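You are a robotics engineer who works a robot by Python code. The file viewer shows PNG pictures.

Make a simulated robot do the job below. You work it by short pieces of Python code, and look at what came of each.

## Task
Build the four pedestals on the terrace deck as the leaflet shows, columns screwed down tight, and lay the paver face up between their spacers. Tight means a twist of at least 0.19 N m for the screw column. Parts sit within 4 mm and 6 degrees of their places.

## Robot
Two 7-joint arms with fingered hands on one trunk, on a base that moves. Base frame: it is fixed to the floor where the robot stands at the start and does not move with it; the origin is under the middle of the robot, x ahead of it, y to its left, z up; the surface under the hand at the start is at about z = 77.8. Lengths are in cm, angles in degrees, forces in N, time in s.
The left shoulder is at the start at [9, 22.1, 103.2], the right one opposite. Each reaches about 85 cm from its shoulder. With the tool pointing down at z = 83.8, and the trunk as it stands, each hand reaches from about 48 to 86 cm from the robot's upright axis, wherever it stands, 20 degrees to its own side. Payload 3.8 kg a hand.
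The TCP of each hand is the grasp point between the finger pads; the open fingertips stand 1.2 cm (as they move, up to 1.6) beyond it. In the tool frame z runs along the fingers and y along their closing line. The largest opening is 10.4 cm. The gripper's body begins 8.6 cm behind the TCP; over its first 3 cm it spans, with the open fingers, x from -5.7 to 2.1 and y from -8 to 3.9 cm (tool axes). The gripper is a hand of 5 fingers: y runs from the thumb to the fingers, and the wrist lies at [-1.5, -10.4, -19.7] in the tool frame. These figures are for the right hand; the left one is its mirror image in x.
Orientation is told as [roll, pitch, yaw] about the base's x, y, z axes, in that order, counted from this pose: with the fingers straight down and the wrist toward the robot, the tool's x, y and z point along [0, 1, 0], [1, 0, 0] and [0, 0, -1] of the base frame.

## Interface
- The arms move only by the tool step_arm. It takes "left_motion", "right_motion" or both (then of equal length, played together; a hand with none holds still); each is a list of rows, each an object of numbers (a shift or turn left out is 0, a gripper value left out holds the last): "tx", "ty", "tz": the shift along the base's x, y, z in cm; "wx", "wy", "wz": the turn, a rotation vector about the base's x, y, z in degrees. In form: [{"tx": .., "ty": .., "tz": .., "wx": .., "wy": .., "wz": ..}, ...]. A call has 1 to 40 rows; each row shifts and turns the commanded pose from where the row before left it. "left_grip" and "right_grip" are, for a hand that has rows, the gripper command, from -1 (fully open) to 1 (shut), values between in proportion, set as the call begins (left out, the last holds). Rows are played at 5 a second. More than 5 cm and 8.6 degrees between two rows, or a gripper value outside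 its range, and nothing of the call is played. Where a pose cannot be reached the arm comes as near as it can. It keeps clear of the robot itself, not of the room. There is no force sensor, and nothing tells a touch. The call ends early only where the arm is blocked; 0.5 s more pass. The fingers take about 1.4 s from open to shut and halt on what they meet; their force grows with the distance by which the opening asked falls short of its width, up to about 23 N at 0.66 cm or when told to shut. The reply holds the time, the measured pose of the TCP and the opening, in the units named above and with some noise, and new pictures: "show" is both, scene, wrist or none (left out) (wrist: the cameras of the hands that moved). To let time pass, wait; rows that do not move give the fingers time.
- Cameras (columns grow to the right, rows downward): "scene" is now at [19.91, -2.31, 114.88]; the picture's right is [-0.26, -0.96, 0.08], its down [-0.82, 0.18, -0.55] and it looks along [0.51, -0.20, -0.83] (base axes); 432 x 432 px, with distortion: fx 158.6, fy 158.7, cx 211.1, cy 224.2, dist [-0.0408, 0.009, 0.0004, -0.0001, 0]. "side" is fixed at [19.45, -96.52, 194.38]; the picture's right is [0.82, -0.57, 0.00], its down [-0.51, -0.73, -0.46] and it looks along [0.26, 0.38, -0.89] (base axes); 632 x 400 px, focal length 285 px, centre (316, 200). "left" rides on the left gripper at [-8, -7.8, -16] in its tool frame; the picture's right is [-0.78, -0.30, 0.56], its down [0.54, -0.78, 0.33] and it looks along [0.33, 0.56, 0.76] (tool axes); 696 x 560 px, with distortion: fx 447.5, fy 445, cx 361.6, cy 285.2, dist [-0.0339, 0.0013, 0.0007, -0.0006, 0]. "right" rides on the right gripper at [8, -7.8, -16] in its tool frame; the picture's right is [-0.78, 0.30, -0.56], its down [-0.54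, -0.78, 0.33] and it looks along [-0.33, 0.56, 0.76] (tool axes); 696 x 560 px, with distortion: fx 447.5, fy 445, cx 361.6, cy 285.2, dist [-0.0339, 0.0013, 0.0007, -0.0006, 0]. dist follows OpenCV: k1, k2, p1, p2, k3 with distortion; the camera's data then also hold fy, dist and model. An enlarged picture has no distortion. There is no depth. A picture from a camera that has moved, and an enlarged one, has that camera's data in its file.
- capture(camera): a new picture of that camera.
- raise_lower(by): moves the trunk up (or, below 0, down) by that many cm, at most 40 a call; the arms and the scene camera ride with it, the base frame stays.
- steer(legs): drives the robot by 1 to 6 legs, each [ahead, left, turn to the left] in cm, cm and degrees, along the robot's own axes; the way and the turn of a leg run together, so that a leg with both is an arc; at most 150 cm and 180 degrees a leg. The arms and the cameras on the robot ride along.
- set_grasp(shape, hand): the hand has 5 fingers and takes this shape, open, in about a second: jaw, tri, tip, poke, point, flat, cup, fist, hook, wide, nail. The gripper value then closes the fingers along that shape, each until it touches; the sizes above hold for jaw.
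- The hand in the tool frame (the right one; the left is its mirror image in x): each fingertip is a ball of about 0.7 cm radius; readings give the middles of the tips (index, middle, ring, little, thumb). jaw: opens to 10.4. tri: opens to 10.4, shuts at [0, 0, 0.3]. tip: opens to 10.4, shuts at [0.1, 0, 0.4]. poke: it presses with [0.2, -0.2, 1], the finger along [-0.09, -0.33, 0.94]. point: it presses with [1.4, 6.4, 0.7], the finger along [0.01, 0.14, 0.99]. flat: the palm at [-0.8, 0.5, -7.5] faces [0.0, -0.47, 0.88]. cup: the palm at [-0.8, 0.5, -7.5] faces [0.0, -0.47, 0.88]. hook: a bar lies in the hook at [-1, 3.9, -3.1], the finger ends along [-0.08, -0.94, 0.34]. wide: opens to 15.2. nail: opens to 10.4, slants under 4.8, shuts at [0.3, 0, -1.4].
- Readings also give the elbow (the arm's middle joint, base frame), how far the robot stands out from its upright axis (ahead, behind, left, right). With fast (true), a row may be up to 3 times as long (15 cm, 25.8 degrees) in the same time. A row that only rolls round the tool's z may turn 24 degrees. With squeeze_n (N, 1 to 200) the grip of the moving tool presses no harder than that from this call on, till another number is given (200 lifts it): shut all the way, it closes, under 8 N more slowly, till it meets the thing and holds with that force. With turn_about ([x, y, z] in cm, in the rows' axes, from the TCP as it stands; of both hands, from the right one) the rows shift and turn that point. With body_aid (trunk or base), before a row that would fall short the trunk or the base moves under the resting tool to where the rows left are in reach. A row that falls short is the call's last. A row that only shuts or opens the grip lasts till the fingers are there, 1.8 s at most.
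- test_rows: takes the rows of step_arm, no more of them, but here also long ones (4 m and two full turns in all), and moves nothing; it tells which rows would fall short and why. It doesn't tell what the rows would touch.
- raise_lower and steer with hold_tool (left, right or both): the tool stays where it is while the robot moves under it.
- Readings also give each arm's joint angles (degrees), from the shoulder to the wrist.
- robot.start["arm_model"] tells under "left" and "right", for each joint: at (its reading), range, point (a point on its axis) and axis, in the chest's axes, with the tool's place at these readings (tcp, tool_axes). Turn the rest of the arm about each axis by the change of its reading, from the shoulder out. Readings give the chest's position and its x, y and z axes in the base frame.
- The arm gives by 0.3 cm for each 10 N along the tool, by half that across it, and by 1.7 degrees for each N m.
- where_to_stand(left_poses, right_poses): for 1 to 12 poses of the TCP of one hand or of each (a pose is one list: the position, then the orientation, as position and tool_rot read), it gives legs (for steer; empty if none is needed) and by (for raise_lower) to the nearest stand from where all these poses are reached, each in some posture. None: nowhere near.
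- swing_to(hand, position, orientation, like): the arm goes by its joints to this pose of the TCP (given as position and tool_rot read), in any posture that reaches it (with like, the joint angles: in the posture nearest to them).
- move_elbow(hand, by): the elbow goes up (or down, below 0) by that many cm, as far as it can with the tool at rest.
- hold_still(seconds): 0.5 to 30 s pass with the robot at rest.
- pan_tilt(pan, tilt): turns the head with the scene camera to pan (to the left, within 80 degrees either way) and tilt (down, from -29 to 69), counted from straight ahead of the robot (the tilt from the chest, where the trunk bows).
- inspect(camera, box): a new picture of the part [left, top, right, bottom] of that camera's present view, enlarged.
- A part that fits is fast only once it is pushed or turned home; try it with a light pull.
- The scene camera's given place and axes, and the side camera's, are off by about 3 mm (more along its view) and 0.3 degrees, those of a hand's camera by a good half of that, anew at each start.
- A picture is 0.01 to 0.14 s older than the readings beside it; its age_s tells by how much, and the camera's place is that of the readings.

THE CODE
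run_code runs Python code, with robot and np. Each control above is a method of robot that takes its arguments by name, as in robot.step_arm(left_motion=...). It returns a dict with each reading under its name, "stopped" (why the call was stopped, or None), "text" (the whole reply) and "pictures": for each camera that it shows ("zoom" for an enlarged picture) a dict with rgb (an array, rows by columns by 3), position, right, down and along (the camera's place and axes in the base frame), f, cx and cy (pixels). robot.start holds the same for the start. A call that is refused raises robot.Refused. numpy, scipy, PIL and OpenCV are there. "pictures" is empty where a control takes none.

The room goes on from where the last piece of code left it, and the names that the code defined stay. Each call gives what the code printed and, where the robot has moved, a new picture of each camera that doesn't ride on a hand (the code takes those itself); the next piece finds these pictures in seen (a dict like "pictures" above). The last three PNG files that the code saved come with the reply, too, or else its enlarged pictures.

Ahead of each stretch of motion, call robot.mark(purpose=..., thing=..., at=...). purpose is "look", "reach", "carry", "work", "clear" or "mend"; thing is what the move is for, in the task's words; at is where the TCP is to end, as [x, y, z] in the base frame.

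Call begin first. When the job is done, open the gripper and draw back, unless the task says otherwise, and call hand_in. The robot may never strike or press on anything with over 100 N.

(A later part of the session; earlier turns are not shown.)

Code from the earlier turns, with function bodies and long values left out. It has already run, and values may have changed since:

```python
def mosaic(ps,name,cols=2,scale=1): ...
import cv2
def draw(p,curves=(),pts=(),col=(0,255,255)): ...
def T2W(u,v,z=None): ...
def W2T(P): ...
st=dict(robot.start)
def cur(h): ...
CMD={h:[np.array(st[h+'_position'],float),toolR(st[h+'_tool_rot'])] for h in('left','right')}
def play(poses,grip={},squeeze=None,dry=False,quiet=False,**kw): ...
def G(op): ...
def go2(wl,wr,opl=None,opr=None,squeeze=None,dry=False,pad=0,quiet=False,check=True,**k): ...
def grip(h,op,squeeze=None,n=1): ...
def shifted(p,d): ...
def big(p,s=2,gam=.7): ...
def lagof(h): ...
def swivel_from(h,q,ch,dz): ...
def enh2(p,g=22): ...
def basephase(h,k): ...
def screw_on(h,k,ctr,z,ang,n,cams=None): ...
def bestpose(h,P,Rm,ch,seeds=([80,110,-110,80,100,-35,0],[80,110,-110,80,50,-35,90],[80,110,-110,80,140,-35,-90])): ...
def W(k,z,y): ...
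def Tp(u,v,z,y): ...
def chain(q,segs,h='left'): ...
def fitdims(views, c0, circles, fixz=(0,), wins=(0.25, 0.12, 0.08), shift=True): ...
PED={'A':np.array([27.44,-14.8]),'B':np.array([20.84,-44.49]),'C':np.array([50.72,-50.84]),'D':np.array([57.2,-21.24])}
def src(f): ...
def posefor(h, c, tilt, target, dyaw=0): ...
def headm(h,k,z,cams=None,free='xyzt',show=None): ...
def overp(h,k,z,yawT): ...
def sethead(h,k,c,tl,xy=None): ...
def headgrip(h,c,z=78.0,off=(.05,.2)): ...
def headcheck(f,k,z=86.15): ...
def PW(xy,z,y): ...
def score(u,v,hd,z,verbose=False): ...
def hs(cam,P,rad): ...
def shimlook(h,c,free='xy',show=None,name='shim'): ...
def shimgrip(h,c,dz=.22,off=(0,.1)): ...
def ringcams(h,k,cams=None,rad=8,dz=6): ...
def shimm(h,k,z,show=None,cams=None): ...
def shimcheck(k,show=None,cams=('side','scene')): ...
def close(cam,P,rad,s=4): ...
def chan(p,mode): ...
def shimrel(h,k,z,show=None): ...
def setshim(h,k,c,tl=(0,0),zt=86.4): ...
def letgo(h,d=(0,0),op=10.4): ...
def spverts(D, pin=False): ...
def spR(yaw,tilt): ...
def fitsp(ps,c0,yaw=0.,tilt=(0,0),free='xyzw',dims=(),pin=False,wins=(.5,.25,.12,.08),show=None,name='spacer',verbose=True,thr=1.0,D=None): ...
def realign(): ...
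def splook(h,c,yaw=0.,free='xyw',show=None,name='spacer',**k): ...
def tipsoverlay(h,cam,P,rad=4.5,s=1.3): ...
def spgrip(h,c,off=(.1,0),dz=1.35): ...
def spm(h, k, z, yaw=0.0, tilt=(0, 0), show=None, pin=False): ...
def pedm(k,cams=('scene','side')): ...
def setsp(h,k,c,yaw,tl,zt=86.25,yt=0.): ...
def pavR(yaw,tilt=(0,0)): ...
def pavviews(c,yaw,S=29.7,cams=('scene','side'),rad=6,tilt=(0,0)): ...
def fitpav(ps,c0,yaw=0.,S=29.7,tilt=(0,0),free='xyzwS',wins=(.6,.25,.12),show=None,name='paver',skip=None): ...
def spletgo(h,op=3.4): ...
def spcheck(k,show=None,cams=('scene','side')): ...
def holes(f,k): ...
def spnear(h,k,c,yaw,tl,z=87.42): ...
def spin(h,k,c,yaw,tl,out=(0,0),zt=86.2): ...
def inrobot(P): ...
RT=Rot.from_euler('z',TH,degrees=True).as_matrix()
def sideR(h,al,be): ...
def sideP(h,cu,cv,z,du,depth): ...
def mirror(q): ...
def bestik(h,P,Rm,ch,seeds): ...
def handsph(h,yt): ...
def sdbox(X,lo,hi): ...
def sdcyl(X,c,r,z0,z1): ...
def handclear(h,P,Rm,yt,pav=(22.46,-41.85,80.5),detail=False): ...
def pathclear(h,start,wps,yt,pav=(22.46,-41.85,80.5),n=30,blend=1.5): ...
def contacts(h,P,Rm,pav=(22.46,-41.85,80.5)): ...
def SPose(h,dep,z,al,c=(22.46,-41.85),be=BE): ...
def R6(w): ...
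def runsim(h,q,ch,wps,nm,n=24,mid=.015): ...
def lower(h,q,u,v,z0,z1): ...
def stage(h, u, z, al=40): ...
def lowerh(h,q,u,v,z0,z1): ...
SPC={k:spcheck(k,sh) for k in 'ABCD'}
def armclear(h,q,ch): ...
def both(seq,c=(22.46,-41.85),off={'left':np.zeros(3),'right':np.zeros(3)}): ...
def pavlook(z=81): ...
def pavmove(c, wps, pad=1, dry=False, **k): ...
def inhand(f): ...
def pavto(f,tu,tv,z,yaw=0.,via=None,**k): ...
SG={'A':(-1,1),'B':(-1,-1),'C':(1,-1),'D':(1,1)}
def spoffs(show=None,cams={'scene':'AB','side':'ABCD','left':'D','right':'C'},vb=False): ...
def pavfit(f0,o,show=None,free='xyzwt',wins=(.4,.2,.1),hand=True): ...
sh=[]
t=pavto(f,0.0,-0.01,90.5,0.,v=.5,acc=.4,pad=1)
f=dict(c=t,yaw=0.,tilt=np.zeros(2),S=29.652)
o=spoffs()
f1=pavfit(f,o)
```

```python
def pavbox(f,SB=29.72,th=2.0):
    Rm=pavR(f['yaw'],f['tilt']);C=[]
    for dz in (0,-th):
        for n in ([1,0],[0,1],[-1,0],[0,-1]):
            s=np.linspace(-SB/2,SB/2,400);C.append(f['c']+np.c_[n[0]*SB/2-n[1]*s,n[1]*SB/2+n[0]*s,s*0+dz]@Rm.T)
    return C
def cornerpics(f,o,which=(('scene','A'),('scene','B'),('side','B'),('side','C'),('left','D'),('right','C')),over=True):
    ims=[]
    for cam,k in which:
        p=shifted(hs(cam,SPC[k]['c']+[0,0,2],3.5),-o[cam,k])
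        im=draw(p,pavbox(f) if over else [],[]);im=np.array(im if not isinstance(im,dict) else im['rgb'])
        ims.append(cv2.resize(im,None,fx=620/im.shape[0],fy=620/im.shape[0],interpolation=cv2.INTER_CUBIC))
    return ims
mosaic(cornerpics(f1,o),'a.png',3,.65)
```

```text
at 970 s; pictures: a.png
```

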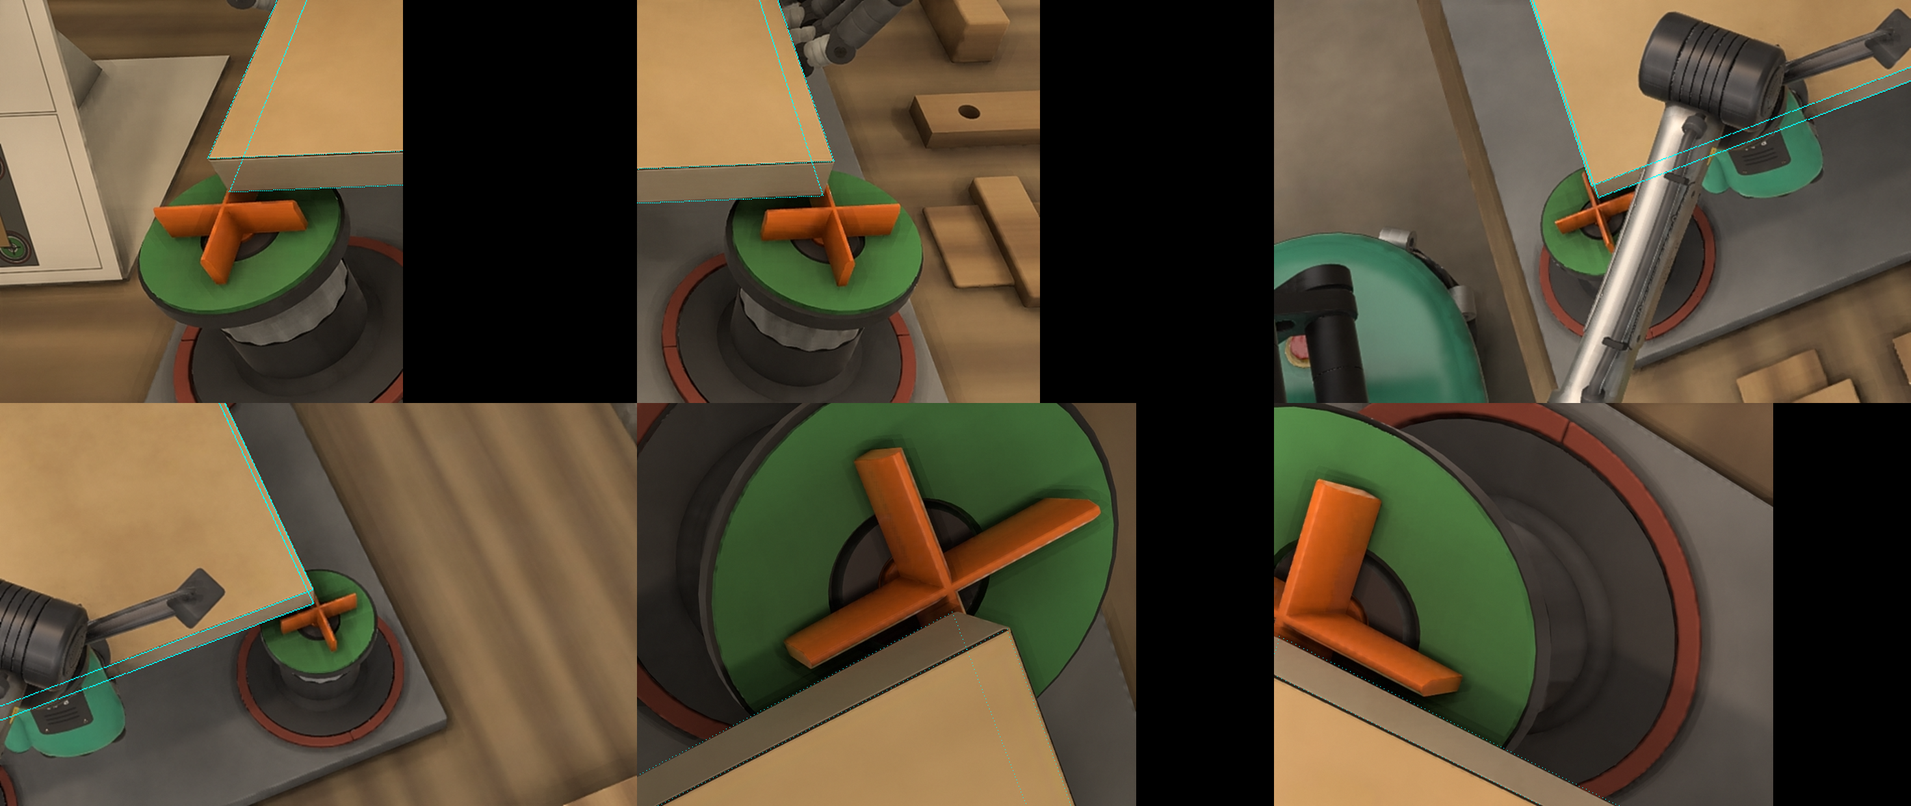

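```python
f=f1
t=pavto(f,-0.02,-0.01,89.45,-0.02,via=90.4,v=.4,acc=.4,pad=0,blend=.1)
f=dict(c=t,yaw=0.,tilt=np.zeros(2),S=29.652)
f1=pavfit(f,o);print(inhand(f1));o2=spoffs()
mosaic(cornerpics(f1,o),'a.png',3,.65)
```

```text
left [44.75, -21.12, 88.65] [-5.4, 52.5, 81.4] open 1.91 cmd [ 44.68 -21.08  88.5 ] [-5.4 52.4 81.8] t 971.1
right [35.38, -44.82, 88.78] [5.5, 50.8, -106.4] open 2.15 cmd [ 35.42 -44.75  88.73] [   5.7   50.8 -105.9] t 971.1
paver xyzwt T [-0.01 -0.04] z 89.47 yaw 0.08 [0.05 0.08] S 29.652
     +u 64:-0.009 +v 91:-0.022 -u 57:0.017 -v 96:0.012
     +u 111:0.040 +v 138:0.021 -u 110:0.013 -v 76:0.001
     +u 19:0.043
     
{'left': array([ 3.14, 12.67, -0.82]), 'right': array([ -1.04, -12.47,  -0.68])}
{'sceneA': (-0.05, -0.01), 'sceneB': (-0.03, 0.05), 'sideA': (-0.03, 0.08), 'sideB': (0.01, 0.01), 'sideC': (0.03, -0.04), 'sideD': (0.03, 0.05), 'leftD': (0.12, 0.0), 'rightC': (0.37, -0.01)}
at 971 s; pictures: scene, side, a.png
```

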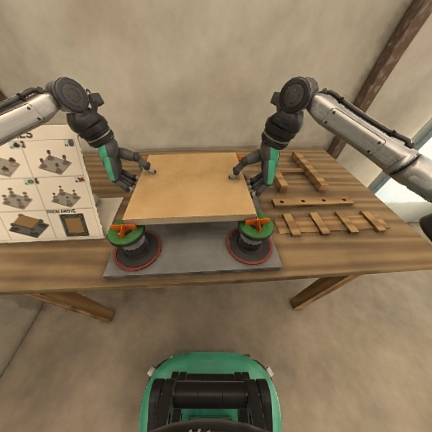

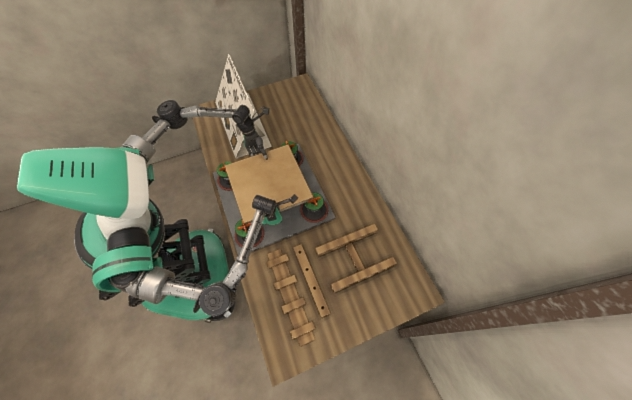

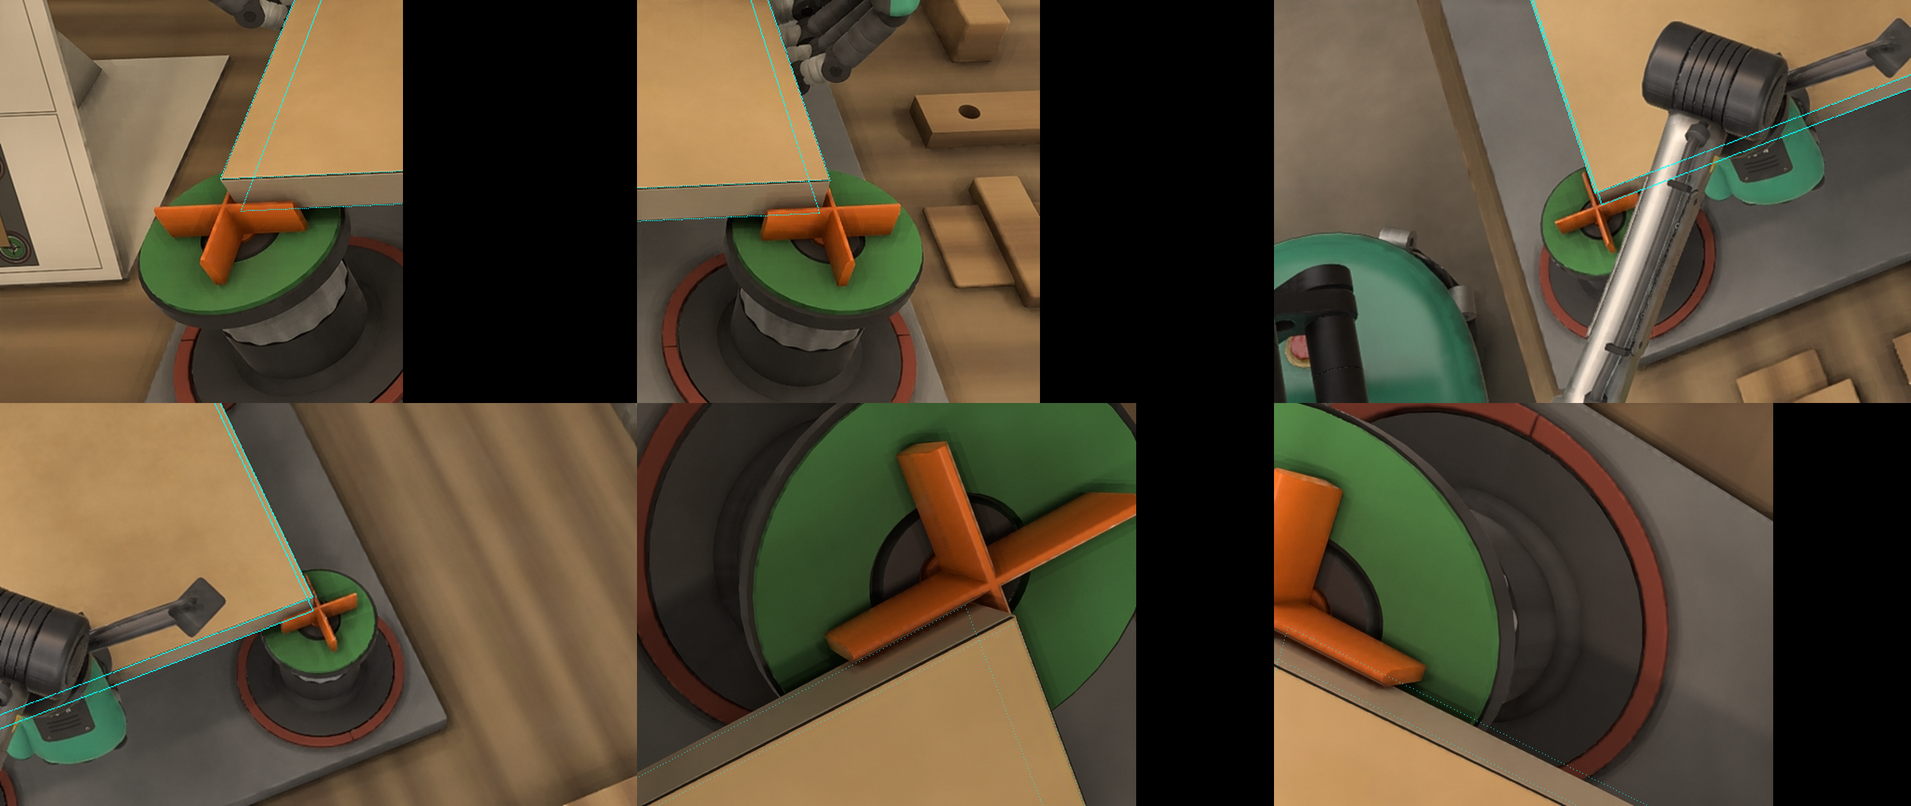

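```python
f=f1
pavmove(f['c'],[list(f['c']+[0,0,-1.35])],v=.5,acc=.4,pad=1)
f=dict(c=f['c']+[0,0,-.95],yaw=0.,tilt=np.zeros(2),S=29.652)
f1=pavfit(f,o,hand=False);print(inhand(f1));o2=spoffs(cams={'scene':'AB','side':'ABCD'})
mosaic(cornerpics(f1,o,over=False),'a.png',3,.65)
for h in ('left','right'): print(h,W2T(cur(h)[0][:2]).round(2),cur(h)[0][2],W2T(CMD[h][0][:2]).round(2),CMD[h][0][2].round(2))
```

```text
left [44.75, -21.12, 87.59] [-5.7, 52.5, 81.3] open 1.91 cmd [ 44.68 -21.08  87.15] [-5.4 52.4 81.8] t 972.1
right [35.39, -44.76, 87.8] [6.0, 51.0, -106.1] open 2.15 cmd [ 35.42 -44.75  87.38] [   5.7   50.8 -105.9] t 972.1
paver xyzwt T [ 0.01 -0.07] z 88.47 yaw 0.16 [0.1  0.01] S 29.652
     +u 58:-0.004 +v 89:-0.018 -u 58:0.012 -v 97:0.010
     +u 109:0.041 +v 130:0.016 -u 110:0.010 -v 74:0.002
{'left': array([ 3.15, 12.7 , -0.89]), 'right': array([ -1.08, -12.38,  -0.65])}
{'sceneA': (-0.08, -0.01), 'sceneB': (-0.05, 0.05), 'sideA': (-0.03, 0.09), 'sideB': (0.02, 0.02), 'sideC': (0.05, -0.02), 'sideD': (0.02, 0.06)}
left [ 3.12 12.64] 87.59 [ 3.04 12.66] 87.15
right [ -1.04 -12.45] 87.8 [ -1.01 -12.43] 87.38
at 972 s; pictures: scene, side, a.png
```

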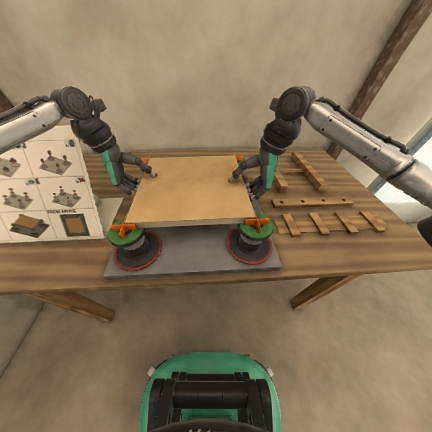

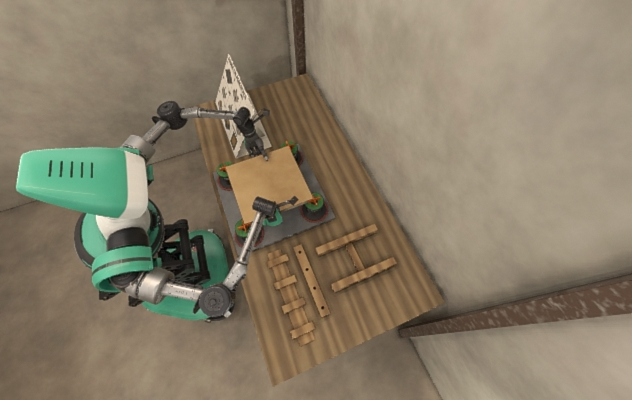

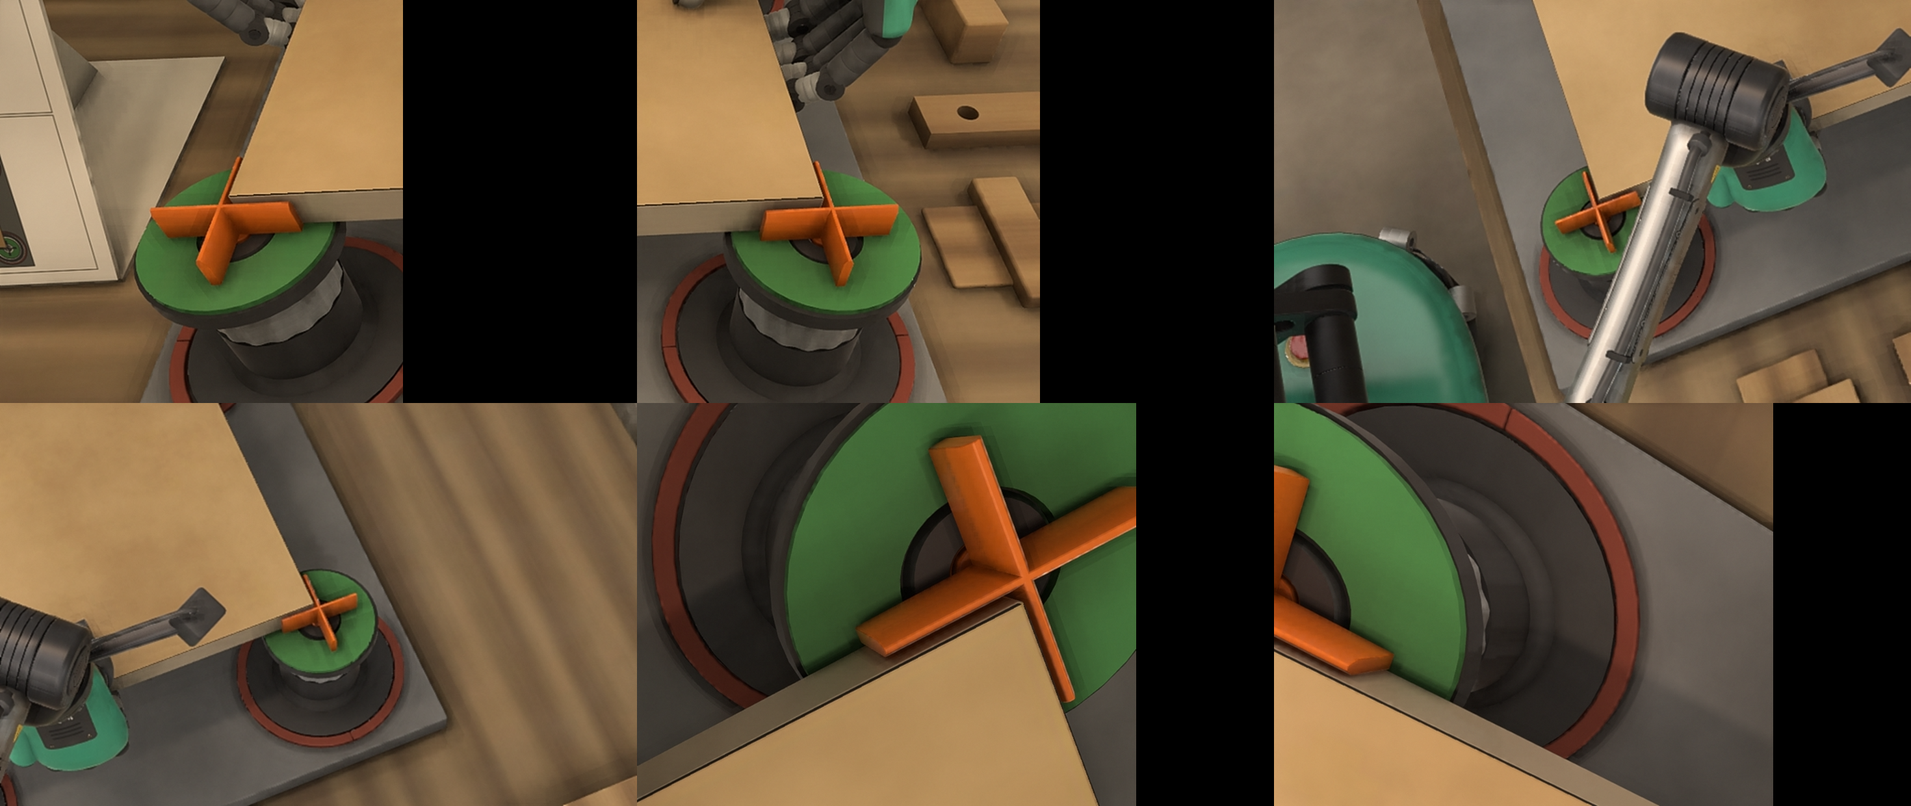

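```python
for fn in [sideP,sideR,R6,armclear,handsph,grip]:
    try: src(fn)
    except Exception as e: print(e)
PVC=(0.01,-0.07,87.47)
for h in ('left','right'):
    for yt in (2.5,3,3.5,4.2,5): print(h,yt,handclear(h,*CMD[h],yt,PVC,True))
```

```text
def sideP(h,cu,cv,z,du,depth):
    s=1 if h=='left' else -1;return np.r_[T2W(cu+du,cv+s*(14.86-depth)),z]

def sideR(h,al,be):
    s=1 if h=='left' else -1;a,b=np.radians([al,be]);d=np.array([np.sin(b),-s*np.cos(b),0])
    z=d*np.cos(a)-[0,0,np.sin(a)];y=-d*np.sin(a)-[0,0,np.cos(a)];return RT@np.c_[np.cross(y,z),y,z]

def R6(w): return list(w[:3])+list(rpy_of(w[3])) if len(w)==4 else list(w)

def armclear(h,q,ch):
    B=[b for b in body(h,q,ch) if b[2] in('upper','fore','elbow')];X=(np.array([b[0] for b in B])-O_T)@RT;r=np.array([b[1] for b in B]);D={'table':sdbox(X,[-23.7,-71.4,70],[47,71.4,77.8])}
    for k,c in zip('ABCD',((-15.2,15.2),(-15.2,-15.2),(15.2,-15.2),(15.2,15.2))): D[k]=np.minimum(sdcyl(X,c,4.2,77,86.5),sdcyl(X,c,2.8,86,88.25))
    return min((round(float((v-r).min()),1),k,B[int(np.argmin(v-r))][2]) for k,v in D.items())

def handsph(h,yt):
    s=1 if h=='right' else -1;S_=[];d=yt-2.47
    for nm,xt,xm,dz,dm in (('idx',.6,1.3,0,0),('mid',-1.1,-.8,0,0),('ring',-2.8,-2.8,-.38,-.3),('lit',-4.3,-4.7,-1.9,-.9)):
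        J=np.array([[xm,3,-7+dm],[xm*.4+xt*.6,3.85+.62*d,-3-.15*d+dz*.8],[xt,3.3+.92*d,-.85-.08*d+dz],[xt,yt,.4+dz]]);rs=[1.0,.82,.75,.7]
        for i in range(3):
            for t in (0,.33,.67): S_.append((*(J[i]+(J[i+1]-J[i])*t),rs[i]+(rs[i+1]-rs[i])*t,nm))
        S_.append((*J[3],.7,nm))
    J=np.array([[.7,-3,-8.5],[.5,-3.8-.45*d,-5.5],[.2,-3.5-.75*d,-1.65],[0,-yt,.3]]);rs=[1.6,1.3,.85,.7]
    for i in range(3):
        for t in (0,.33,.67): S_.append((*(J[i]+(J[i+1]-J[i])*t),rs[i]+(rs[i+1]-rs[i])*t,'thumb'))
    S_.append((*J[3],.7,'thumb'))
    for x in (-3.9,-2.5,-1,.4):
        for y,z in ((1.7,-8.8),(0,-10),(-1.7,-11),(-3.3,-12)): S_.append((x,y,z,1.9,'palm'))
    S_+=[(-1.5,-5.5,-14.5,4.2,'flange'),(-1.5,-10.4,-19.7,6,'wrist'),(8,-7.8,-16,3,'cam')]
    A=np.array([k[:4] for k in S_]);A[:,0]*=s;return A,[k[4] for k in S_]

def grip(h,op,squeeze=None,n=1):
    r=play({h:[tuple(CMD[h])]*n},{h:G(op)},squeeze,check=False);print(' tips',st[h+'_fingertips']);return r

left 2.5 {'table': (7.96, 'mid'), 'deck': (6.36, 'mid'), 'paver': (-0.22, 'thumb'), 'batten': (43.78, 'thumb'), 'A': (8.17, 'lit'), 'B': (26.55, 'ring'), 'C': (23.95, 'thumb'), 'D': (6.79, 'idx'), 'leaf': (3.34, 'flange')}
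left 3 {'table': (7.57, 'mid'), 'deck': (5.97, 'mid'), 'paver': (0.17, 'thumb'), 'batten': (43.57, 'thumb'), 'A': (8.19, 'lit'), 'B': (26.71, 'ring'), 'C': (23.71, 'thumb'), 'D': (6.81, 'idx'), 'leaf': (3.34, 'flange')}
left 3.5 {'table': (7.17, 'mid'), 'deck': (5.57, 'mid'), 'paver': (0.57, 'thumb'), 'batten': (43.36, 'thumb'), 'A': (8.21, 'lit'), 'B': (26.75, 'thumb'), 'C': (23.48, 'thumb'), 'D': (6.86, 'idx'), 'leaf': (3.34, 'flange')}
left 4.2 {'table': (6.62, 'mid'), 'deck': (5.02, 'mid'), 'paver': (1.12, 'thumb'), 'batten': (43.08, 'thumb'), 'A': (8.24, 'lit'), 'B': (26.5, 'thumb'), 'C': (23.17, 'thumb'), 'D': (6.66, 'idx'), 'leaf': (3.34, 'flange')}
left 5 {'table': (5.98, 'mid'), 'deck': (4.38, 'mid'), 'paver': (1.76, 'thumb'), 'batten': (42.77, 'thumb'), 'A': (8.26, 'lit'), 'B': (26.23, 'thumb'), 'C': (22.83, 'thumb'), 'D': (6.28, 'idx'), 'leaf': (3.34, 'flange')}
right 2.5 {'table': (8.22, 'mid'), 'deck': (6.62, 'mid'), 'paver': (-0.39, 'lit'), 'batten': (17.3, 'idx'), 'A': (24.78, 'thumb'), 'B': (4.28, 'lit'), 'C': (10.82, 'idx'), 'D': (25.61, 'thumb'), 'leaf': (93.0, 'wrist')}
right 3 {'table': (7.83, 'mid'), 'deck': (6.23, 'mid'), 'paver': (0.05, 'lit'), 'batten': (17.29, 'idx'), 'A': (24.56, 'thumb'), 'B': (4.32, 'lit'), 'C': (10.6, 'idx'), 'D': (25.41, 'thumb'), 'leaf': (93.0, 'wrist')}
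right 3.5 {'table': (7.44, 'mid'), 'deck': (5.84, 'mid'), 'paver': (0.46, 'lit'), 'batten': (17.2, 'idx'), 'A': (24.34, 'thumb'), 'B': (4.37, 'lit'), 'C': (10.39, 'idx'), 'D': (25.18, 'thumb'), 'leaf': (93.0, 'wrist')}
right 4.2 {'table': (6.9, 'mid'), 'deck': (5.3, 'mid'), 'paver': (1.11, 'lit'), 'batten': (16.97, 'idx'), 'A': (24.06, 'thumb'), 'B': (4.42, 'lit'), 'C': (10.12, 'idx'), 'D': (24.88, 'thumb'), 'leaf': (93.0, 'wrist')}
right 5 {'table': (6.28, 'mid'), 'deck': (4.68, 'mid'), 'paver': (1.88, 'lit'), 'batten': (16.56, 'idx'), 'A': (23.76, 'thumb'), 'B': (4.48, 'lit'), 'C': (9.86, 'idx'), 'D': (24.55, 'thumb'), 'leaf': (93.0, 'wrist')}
at 972 s; pictures: none, as the robot has not moved
```

```python
def relpath(seq,end):
    W={}
    for h in ('left','right'):
        s=1 if h=='left' else -1
        ws=[SPose(h,*q,c=(0,0)) for q in seq]
        ws+=[[*T2W(e[0],s*e[1]),e[2],sideR(h,e[3],e[4])] for e in end]
        W[h]=ws
    return W
for seq,end in (([(0.6,87.5,46),(0.3,92.5,50)],[(-1,13.5,99,54,14),(-12,15,108,54,25)]),
                ([(0.9,87.5,48),(0.9,92.5,52)],[(-1,13,99,54,14),(-12,15,108,54,25)]),
                ([(0.3,87.5,48),(0.6,93,54)],[(-1,13,100,56,14),(-14,17,109,54,28)])):
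    W=relpath(seq,end)
    for h in W:
        for yt in (4.2,5.9): print(h,yt,pathclear(h,[*CMD[h][0],CMD[h][1]],W[h],yt,PVC,n=60,blend=1.5))
    go2(W['left'],W['right'],dry=True,v=2.5,acc=.8,blend=1.5)
    print()
```

```text
left 4.2 {'deck': (5.03, 'mid', 0), 'paver': (1.07, 'thumb', 10), 'leaf': (3.34, 'flange', 0)}
left 5.9 {'table': (5.28, 'mid', 0), 'deck': (3.68, 'mid', 0), 'paver': (2.31, 'thumb', 10), 'D': (5.91, 'idx', 0), 'leaf': (3.34, 'flange', 0)}
right 4.2 {'deck': (5.3, 'mid', 0), 'paver': (1.11, 'lit', 0), 'B': (4.43, 'lit', 0)}
right 5.9 {'table': (5.59, 'mid', 0), 'deck': (3.99, 'mid', 0), 'paver': (2.36, 'thumb', 10), 'B': (4.57, 'lit', 0)}
16 rows: every row is in reach
left fingertips at the last pose, as now bent (base frame): [[30.9, -14.3, 106.7], [29.4, -15.1, 106.8], [27.6, -15.0, 107.0], [25.7, -13.8, 107.4], [31.1, -17.2, 109.0]]
right fingertips at the last pose, as now bent (base frame): [[23.9, -46.5, 106.5], [22.7, -45.1, 106.7], [21.1, -44.5, 106.9], [18.9, -45.0, 107.2], [25.2, -43.9, 108.9]]

left 4.2 {'deck': (5.02, 'mid', 0), 'paver': (0.99, 'thumb', 11), 'leaf': (3.35, 'flange', 0)}
left 5.9 {'table': (5.28, 'mid', 0), 'deck': (3.68, 'mid', 0), 'paver': (2.19, 'thumb', 12), 'D': (5.91, 'idx', 0), 'leaf': (3.35, 'flange', 0)}
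right 4.2 {'deck': (5.3, 'mid', 0), 'paver': (1.04, 'thumb', 11), 'B': (4.43, 'lit', 0)}
right 5.9 {'table': (5.59, 'mid', 0), 'deck': (3.99, 'mid', 0), 'paver': (2.23, 'thumb', 11), 'B': (4.56, 'lit', 0)}
16 rows: every row is in reach
left fingertips at the last pose, as now bent (base frame): [[30.9, -14.3, 106.7], [29.4, -15.1, 106.8], [27.7, -15.0, 107.0], [25.8, -13.8, 107.4], [31.1, -17.2, 109.0]]
right fingertips at the last pose, as now bent (base frame): [[23.9, -46.5, 106.5], [22.7, -45.1, 106.7], [21.1, -44.5, 106.9], [18.9, -45.0, 107.1], [25.2, -43.9, 108.9]]

left 4.2 {'deck': (5.03, 'mid', 0), 'paver': (1.0, 'thumb', 10), 'leaf': (3.34, 'flange', 0)}
left 5.9 {'table': (5.28, 'mid', 0), 'deck': (3.68, 'mid', 0), 'paver': (2.18, 'thumb', 11), 'D': (5.92, 'idx', 0), 'leaf': (3.34, 'flange', 0)}
right 4.2 {'deck': (5.3, 'mid', 0), 'paver': (1.04, 'thumb', 10), 'B': (4.43, 'lit', 0)}
right 5.9 {'table': (5.59, 'mid', 0), 'deck': (3.99, 'mid', 0), 'paver': (2.23, 'thumb', 10), 'B': (4.57, 'lit', 0)}
17 rows: every row is in reach
left fingertips at the last pose, as now bent (base frame): [[29.3, -12.0, 107.7], [27.9, -12.8, 107.8], [26.1, -12.8, 108.0], [24.1, -11.7, 108.4], [29.7, -14.8, 110.0]]
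right fingertips at the last pose, as now bent (base frame): [[21.5, -48.0, 107.5], [20.3, -46.6, 107.7], [18.8, -45.9, 107.9], [16.5, -46.3, 108.2], [22.9, -45.5, 110.0]]
at 972 s; pictures: scene, side
```

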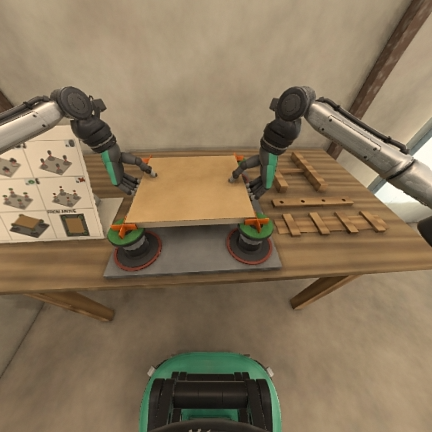

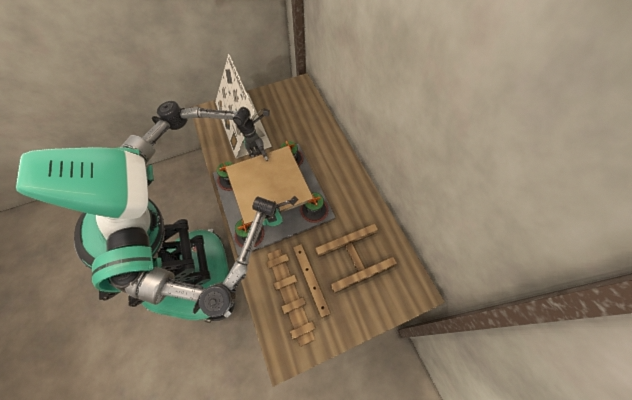

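```python
W=relpath([(0.6,87.5,46),(0.3,92.5,50)],[(-1,13.5,99,54,14),(-12,15,108,54,25)])
robot.mark(purpose='clear',thing='paver',at=[float(x) for x in W['right'][-1][:3]])
r=play({h:[tuple(CMD[h])]*2 for h in ('left','right')},{h:G(7.5) for h in ('left','right')},None,check=False)
print({h:st[h+'_opening'] if h+'_opening' in st else None for h in ('left','right')})
ok=all(abs(st[h+'_fingertips'][0][2]-st[h+'_fingertips'][4][2])>4.5 for h in ('left','right'));print(ok,st['left_fingertips'],st['right_fingertips'])
if ok: go2(W['left'],W['right'],opl=10.4,opr=10.4,v=2.5,acc=.6,blend=1.5)
```

```text
left [45.0, -21.25, 87.27] [-5.6, 52.4, 81.8] open 7.48 cmd [ 44.68 -21.08  87.15] [-5.4 52.4 81.8] t 974.8
right [35.47, -44.86, 87.53] [6.3, 50.9, -105.6] open 7.28 cmd [ 35.42 -44.75  87.38] [   5.7   50.8 -105.9] t 974.8
{'left': 7.48, 'right': 7.28}
False [[-0.57, 4.51, 0.4], [1.1, 4.42, 0.38], [2.71, 4.47, -0.01], [4.1, 4.61, -1.41], [0.01, -4.52, 0.27]] [[0.61, 4.37, 0.37], [-1.13, 4.48, 0.44], [-2.73, 4.47, 0.07], [-4.18, 4.33, -1.24], [0.06, -4.59, 0.34]]
at 975 s; pictures: scene, side
```

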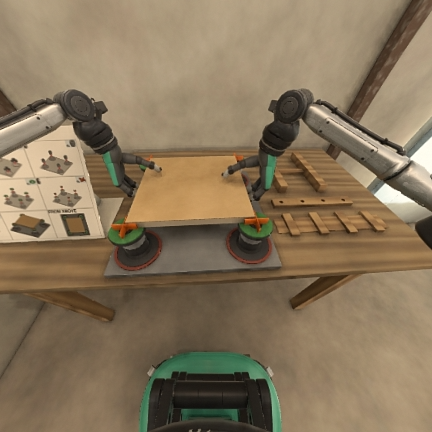

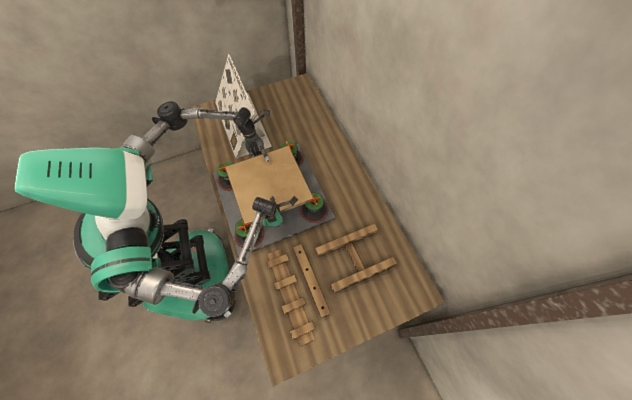

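```python
go2(W['left'],W['right'],opl=10.4,opr=10.4,v=2.5,acc=.6,blend=1.5)
o3=spoffs(cams={'scene':'ABCD','side':'ABCD'})
sh=[];f2=pavfit(f1,{k:v for k,v in o3.items() if not(k[0]=='scene' and k[1] in 'CD')},sh,hand=False)
mosaic([big(hs('scene',np.r_[T2W(0,0),85],30),2),big(hs('side',np.r_[T2W(0,5),85],32),1.8)],'a.png',2)
```

```text
left [30.57, -15.73, 108.09] [-0.5, 35.9, 102.5] open 9.89 cmd [ 30.47 -15.62 108.  ] [  0.   36.  102.8] t 979.6
right [24.14, -44.85, 107.95] [0.3, 36.0, -127.0] open 9.81 cmd [ 24.13 -44.94 108.  ] [   0.    36.  -127.2] t 979.6
{'sceneA': (-0.07, -0.01), 'sceneB': (-0.04, 0.05), 'sceneC': (-0.11, 0.01), 'sceneD': (-0.07, -0.03), 'sideA': (-0.01, 0.08), 'sideB': (0.02, 0.02), 'sideC': (0.05, -0.02), 'sideD': (0.01, 0.06)}
paver xyzwt T [ 0.03 -0.06] z 88.46 yaw 0.11 [0.06 0.03] S 29.652
     +u 63:-0.004 +v 99:-0.028 -u 58:0.015 -v 106:0.008
     +u 119:0.021 +v 140:0.016 -u 48:0.034 -v 141:0.002
at 980 s; pictures: scene, side
```

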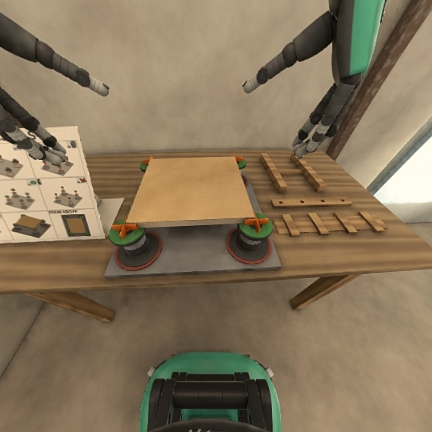

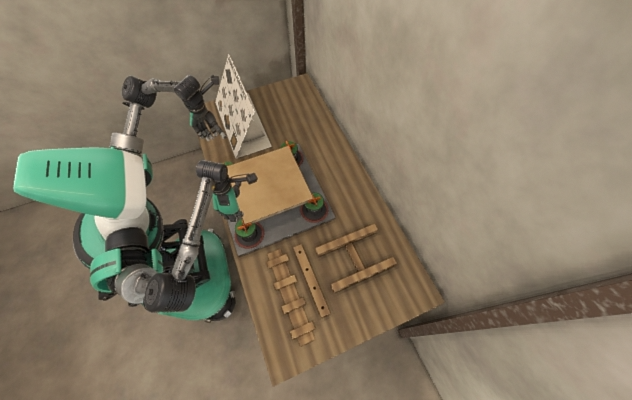

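```python
ims=[big(hs('scene',np.r_[PED[k],84],9),1.3) for k in 'AB']+[big(hs('side',np.r_[PED[k],85],7),1.2) for k in 'CD']
mosaic(ims,'a.png',2,.9)
for k in 'ABCD':
    try: g=spcheck(k)
    except Exception as e: print(k,e)
z=robot.inspect(camera='scene',box=[0,120,130,250])['pictures']['zoom']
mosaic([big(z,2),big(hs('side',np.r_[T2W(0,0),85],28),2)],'b.png',2,.85)
```

```text
spacer on A xyzwt [ 27.42 -14.8   86.51] yaw 0.2 [ 0. -0.]  153/154:0.004 20/22:0.002
   T [-15.16  15.16]
spacer on B xyzwt [ 20.91 -44.49  86.49] yaw 0.2 [-0.3  0.4]  129/134:0.005 148/149:0.005
   T [-15.25 -15.24]
spacer on C xyzwt [ 50.7  -50.86  86.48] yaw -0.9 [0.6 0.5]  89/92:0.003 146/146:0.004
   T [ 15.22 -15.17]
spacer on D xyzwt [ 57.04 -21.21  86.51] yaw -0.2 [-0.7  1.4]  90/91:-0.002 90/90:0.009
   T [15.15 15.15]
at 980 s; pictures: a.png
```

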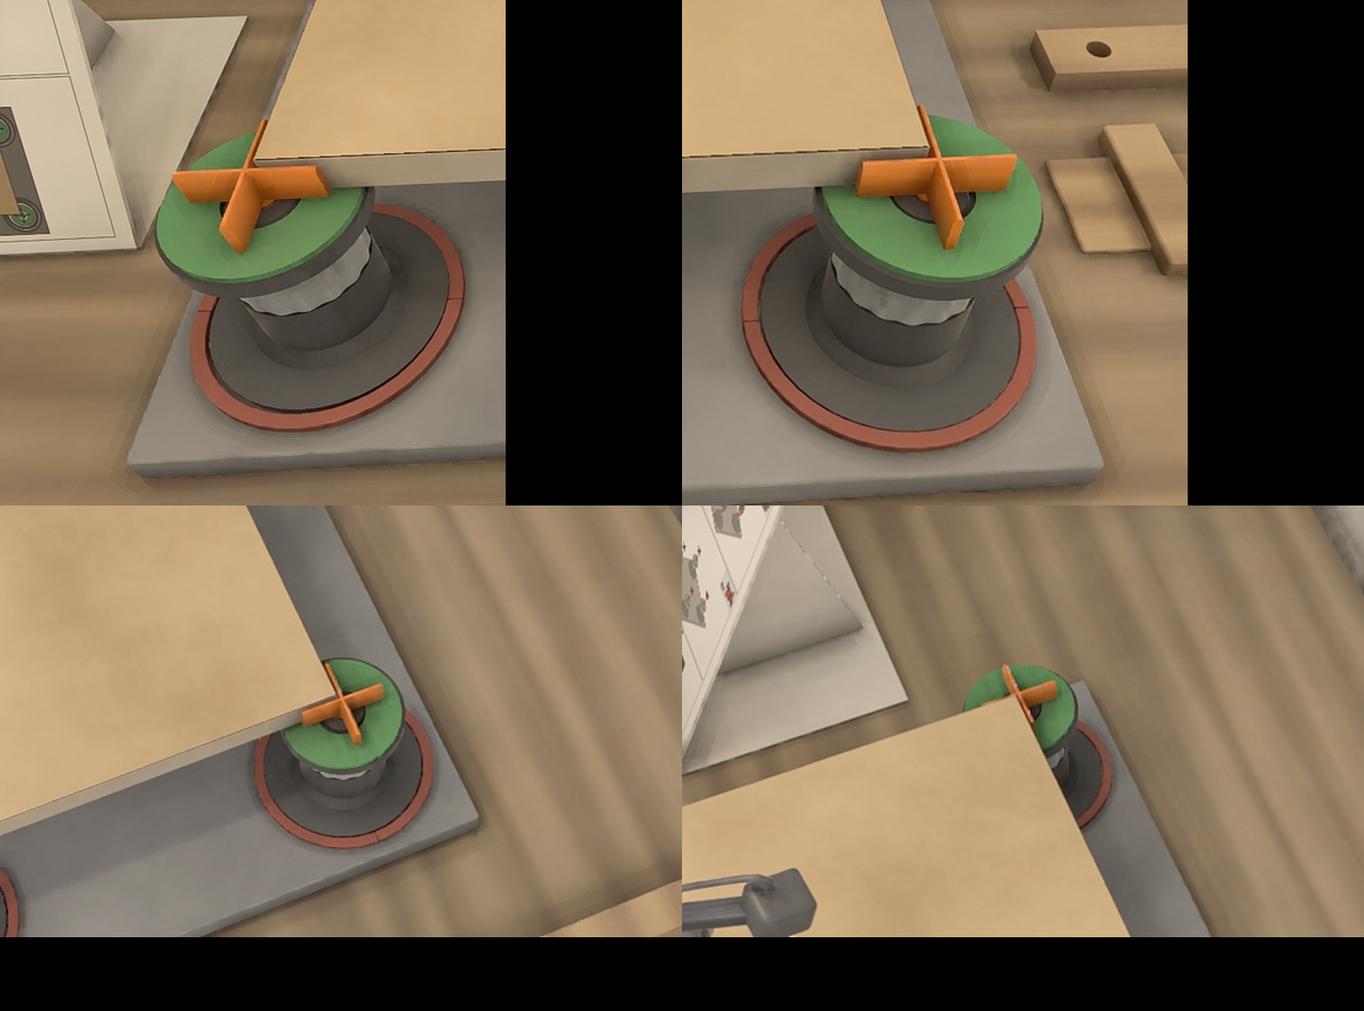

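View /workdir/runs/start0/b.png

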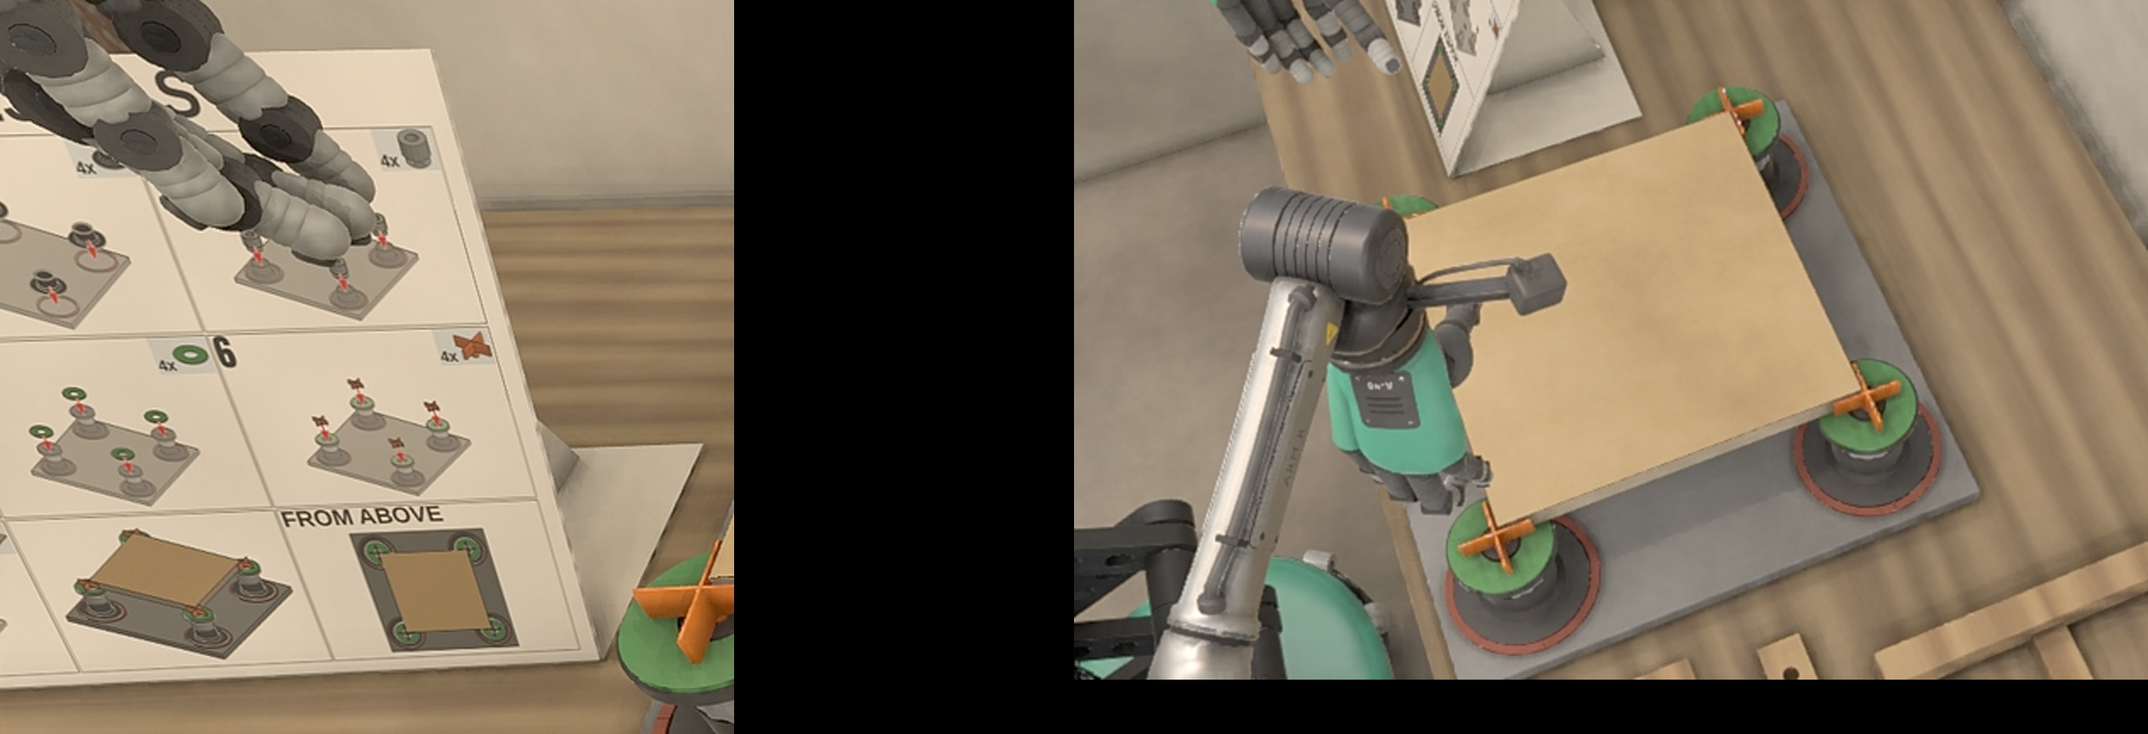

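Request:
hand_in()

```text
Handed in.
```

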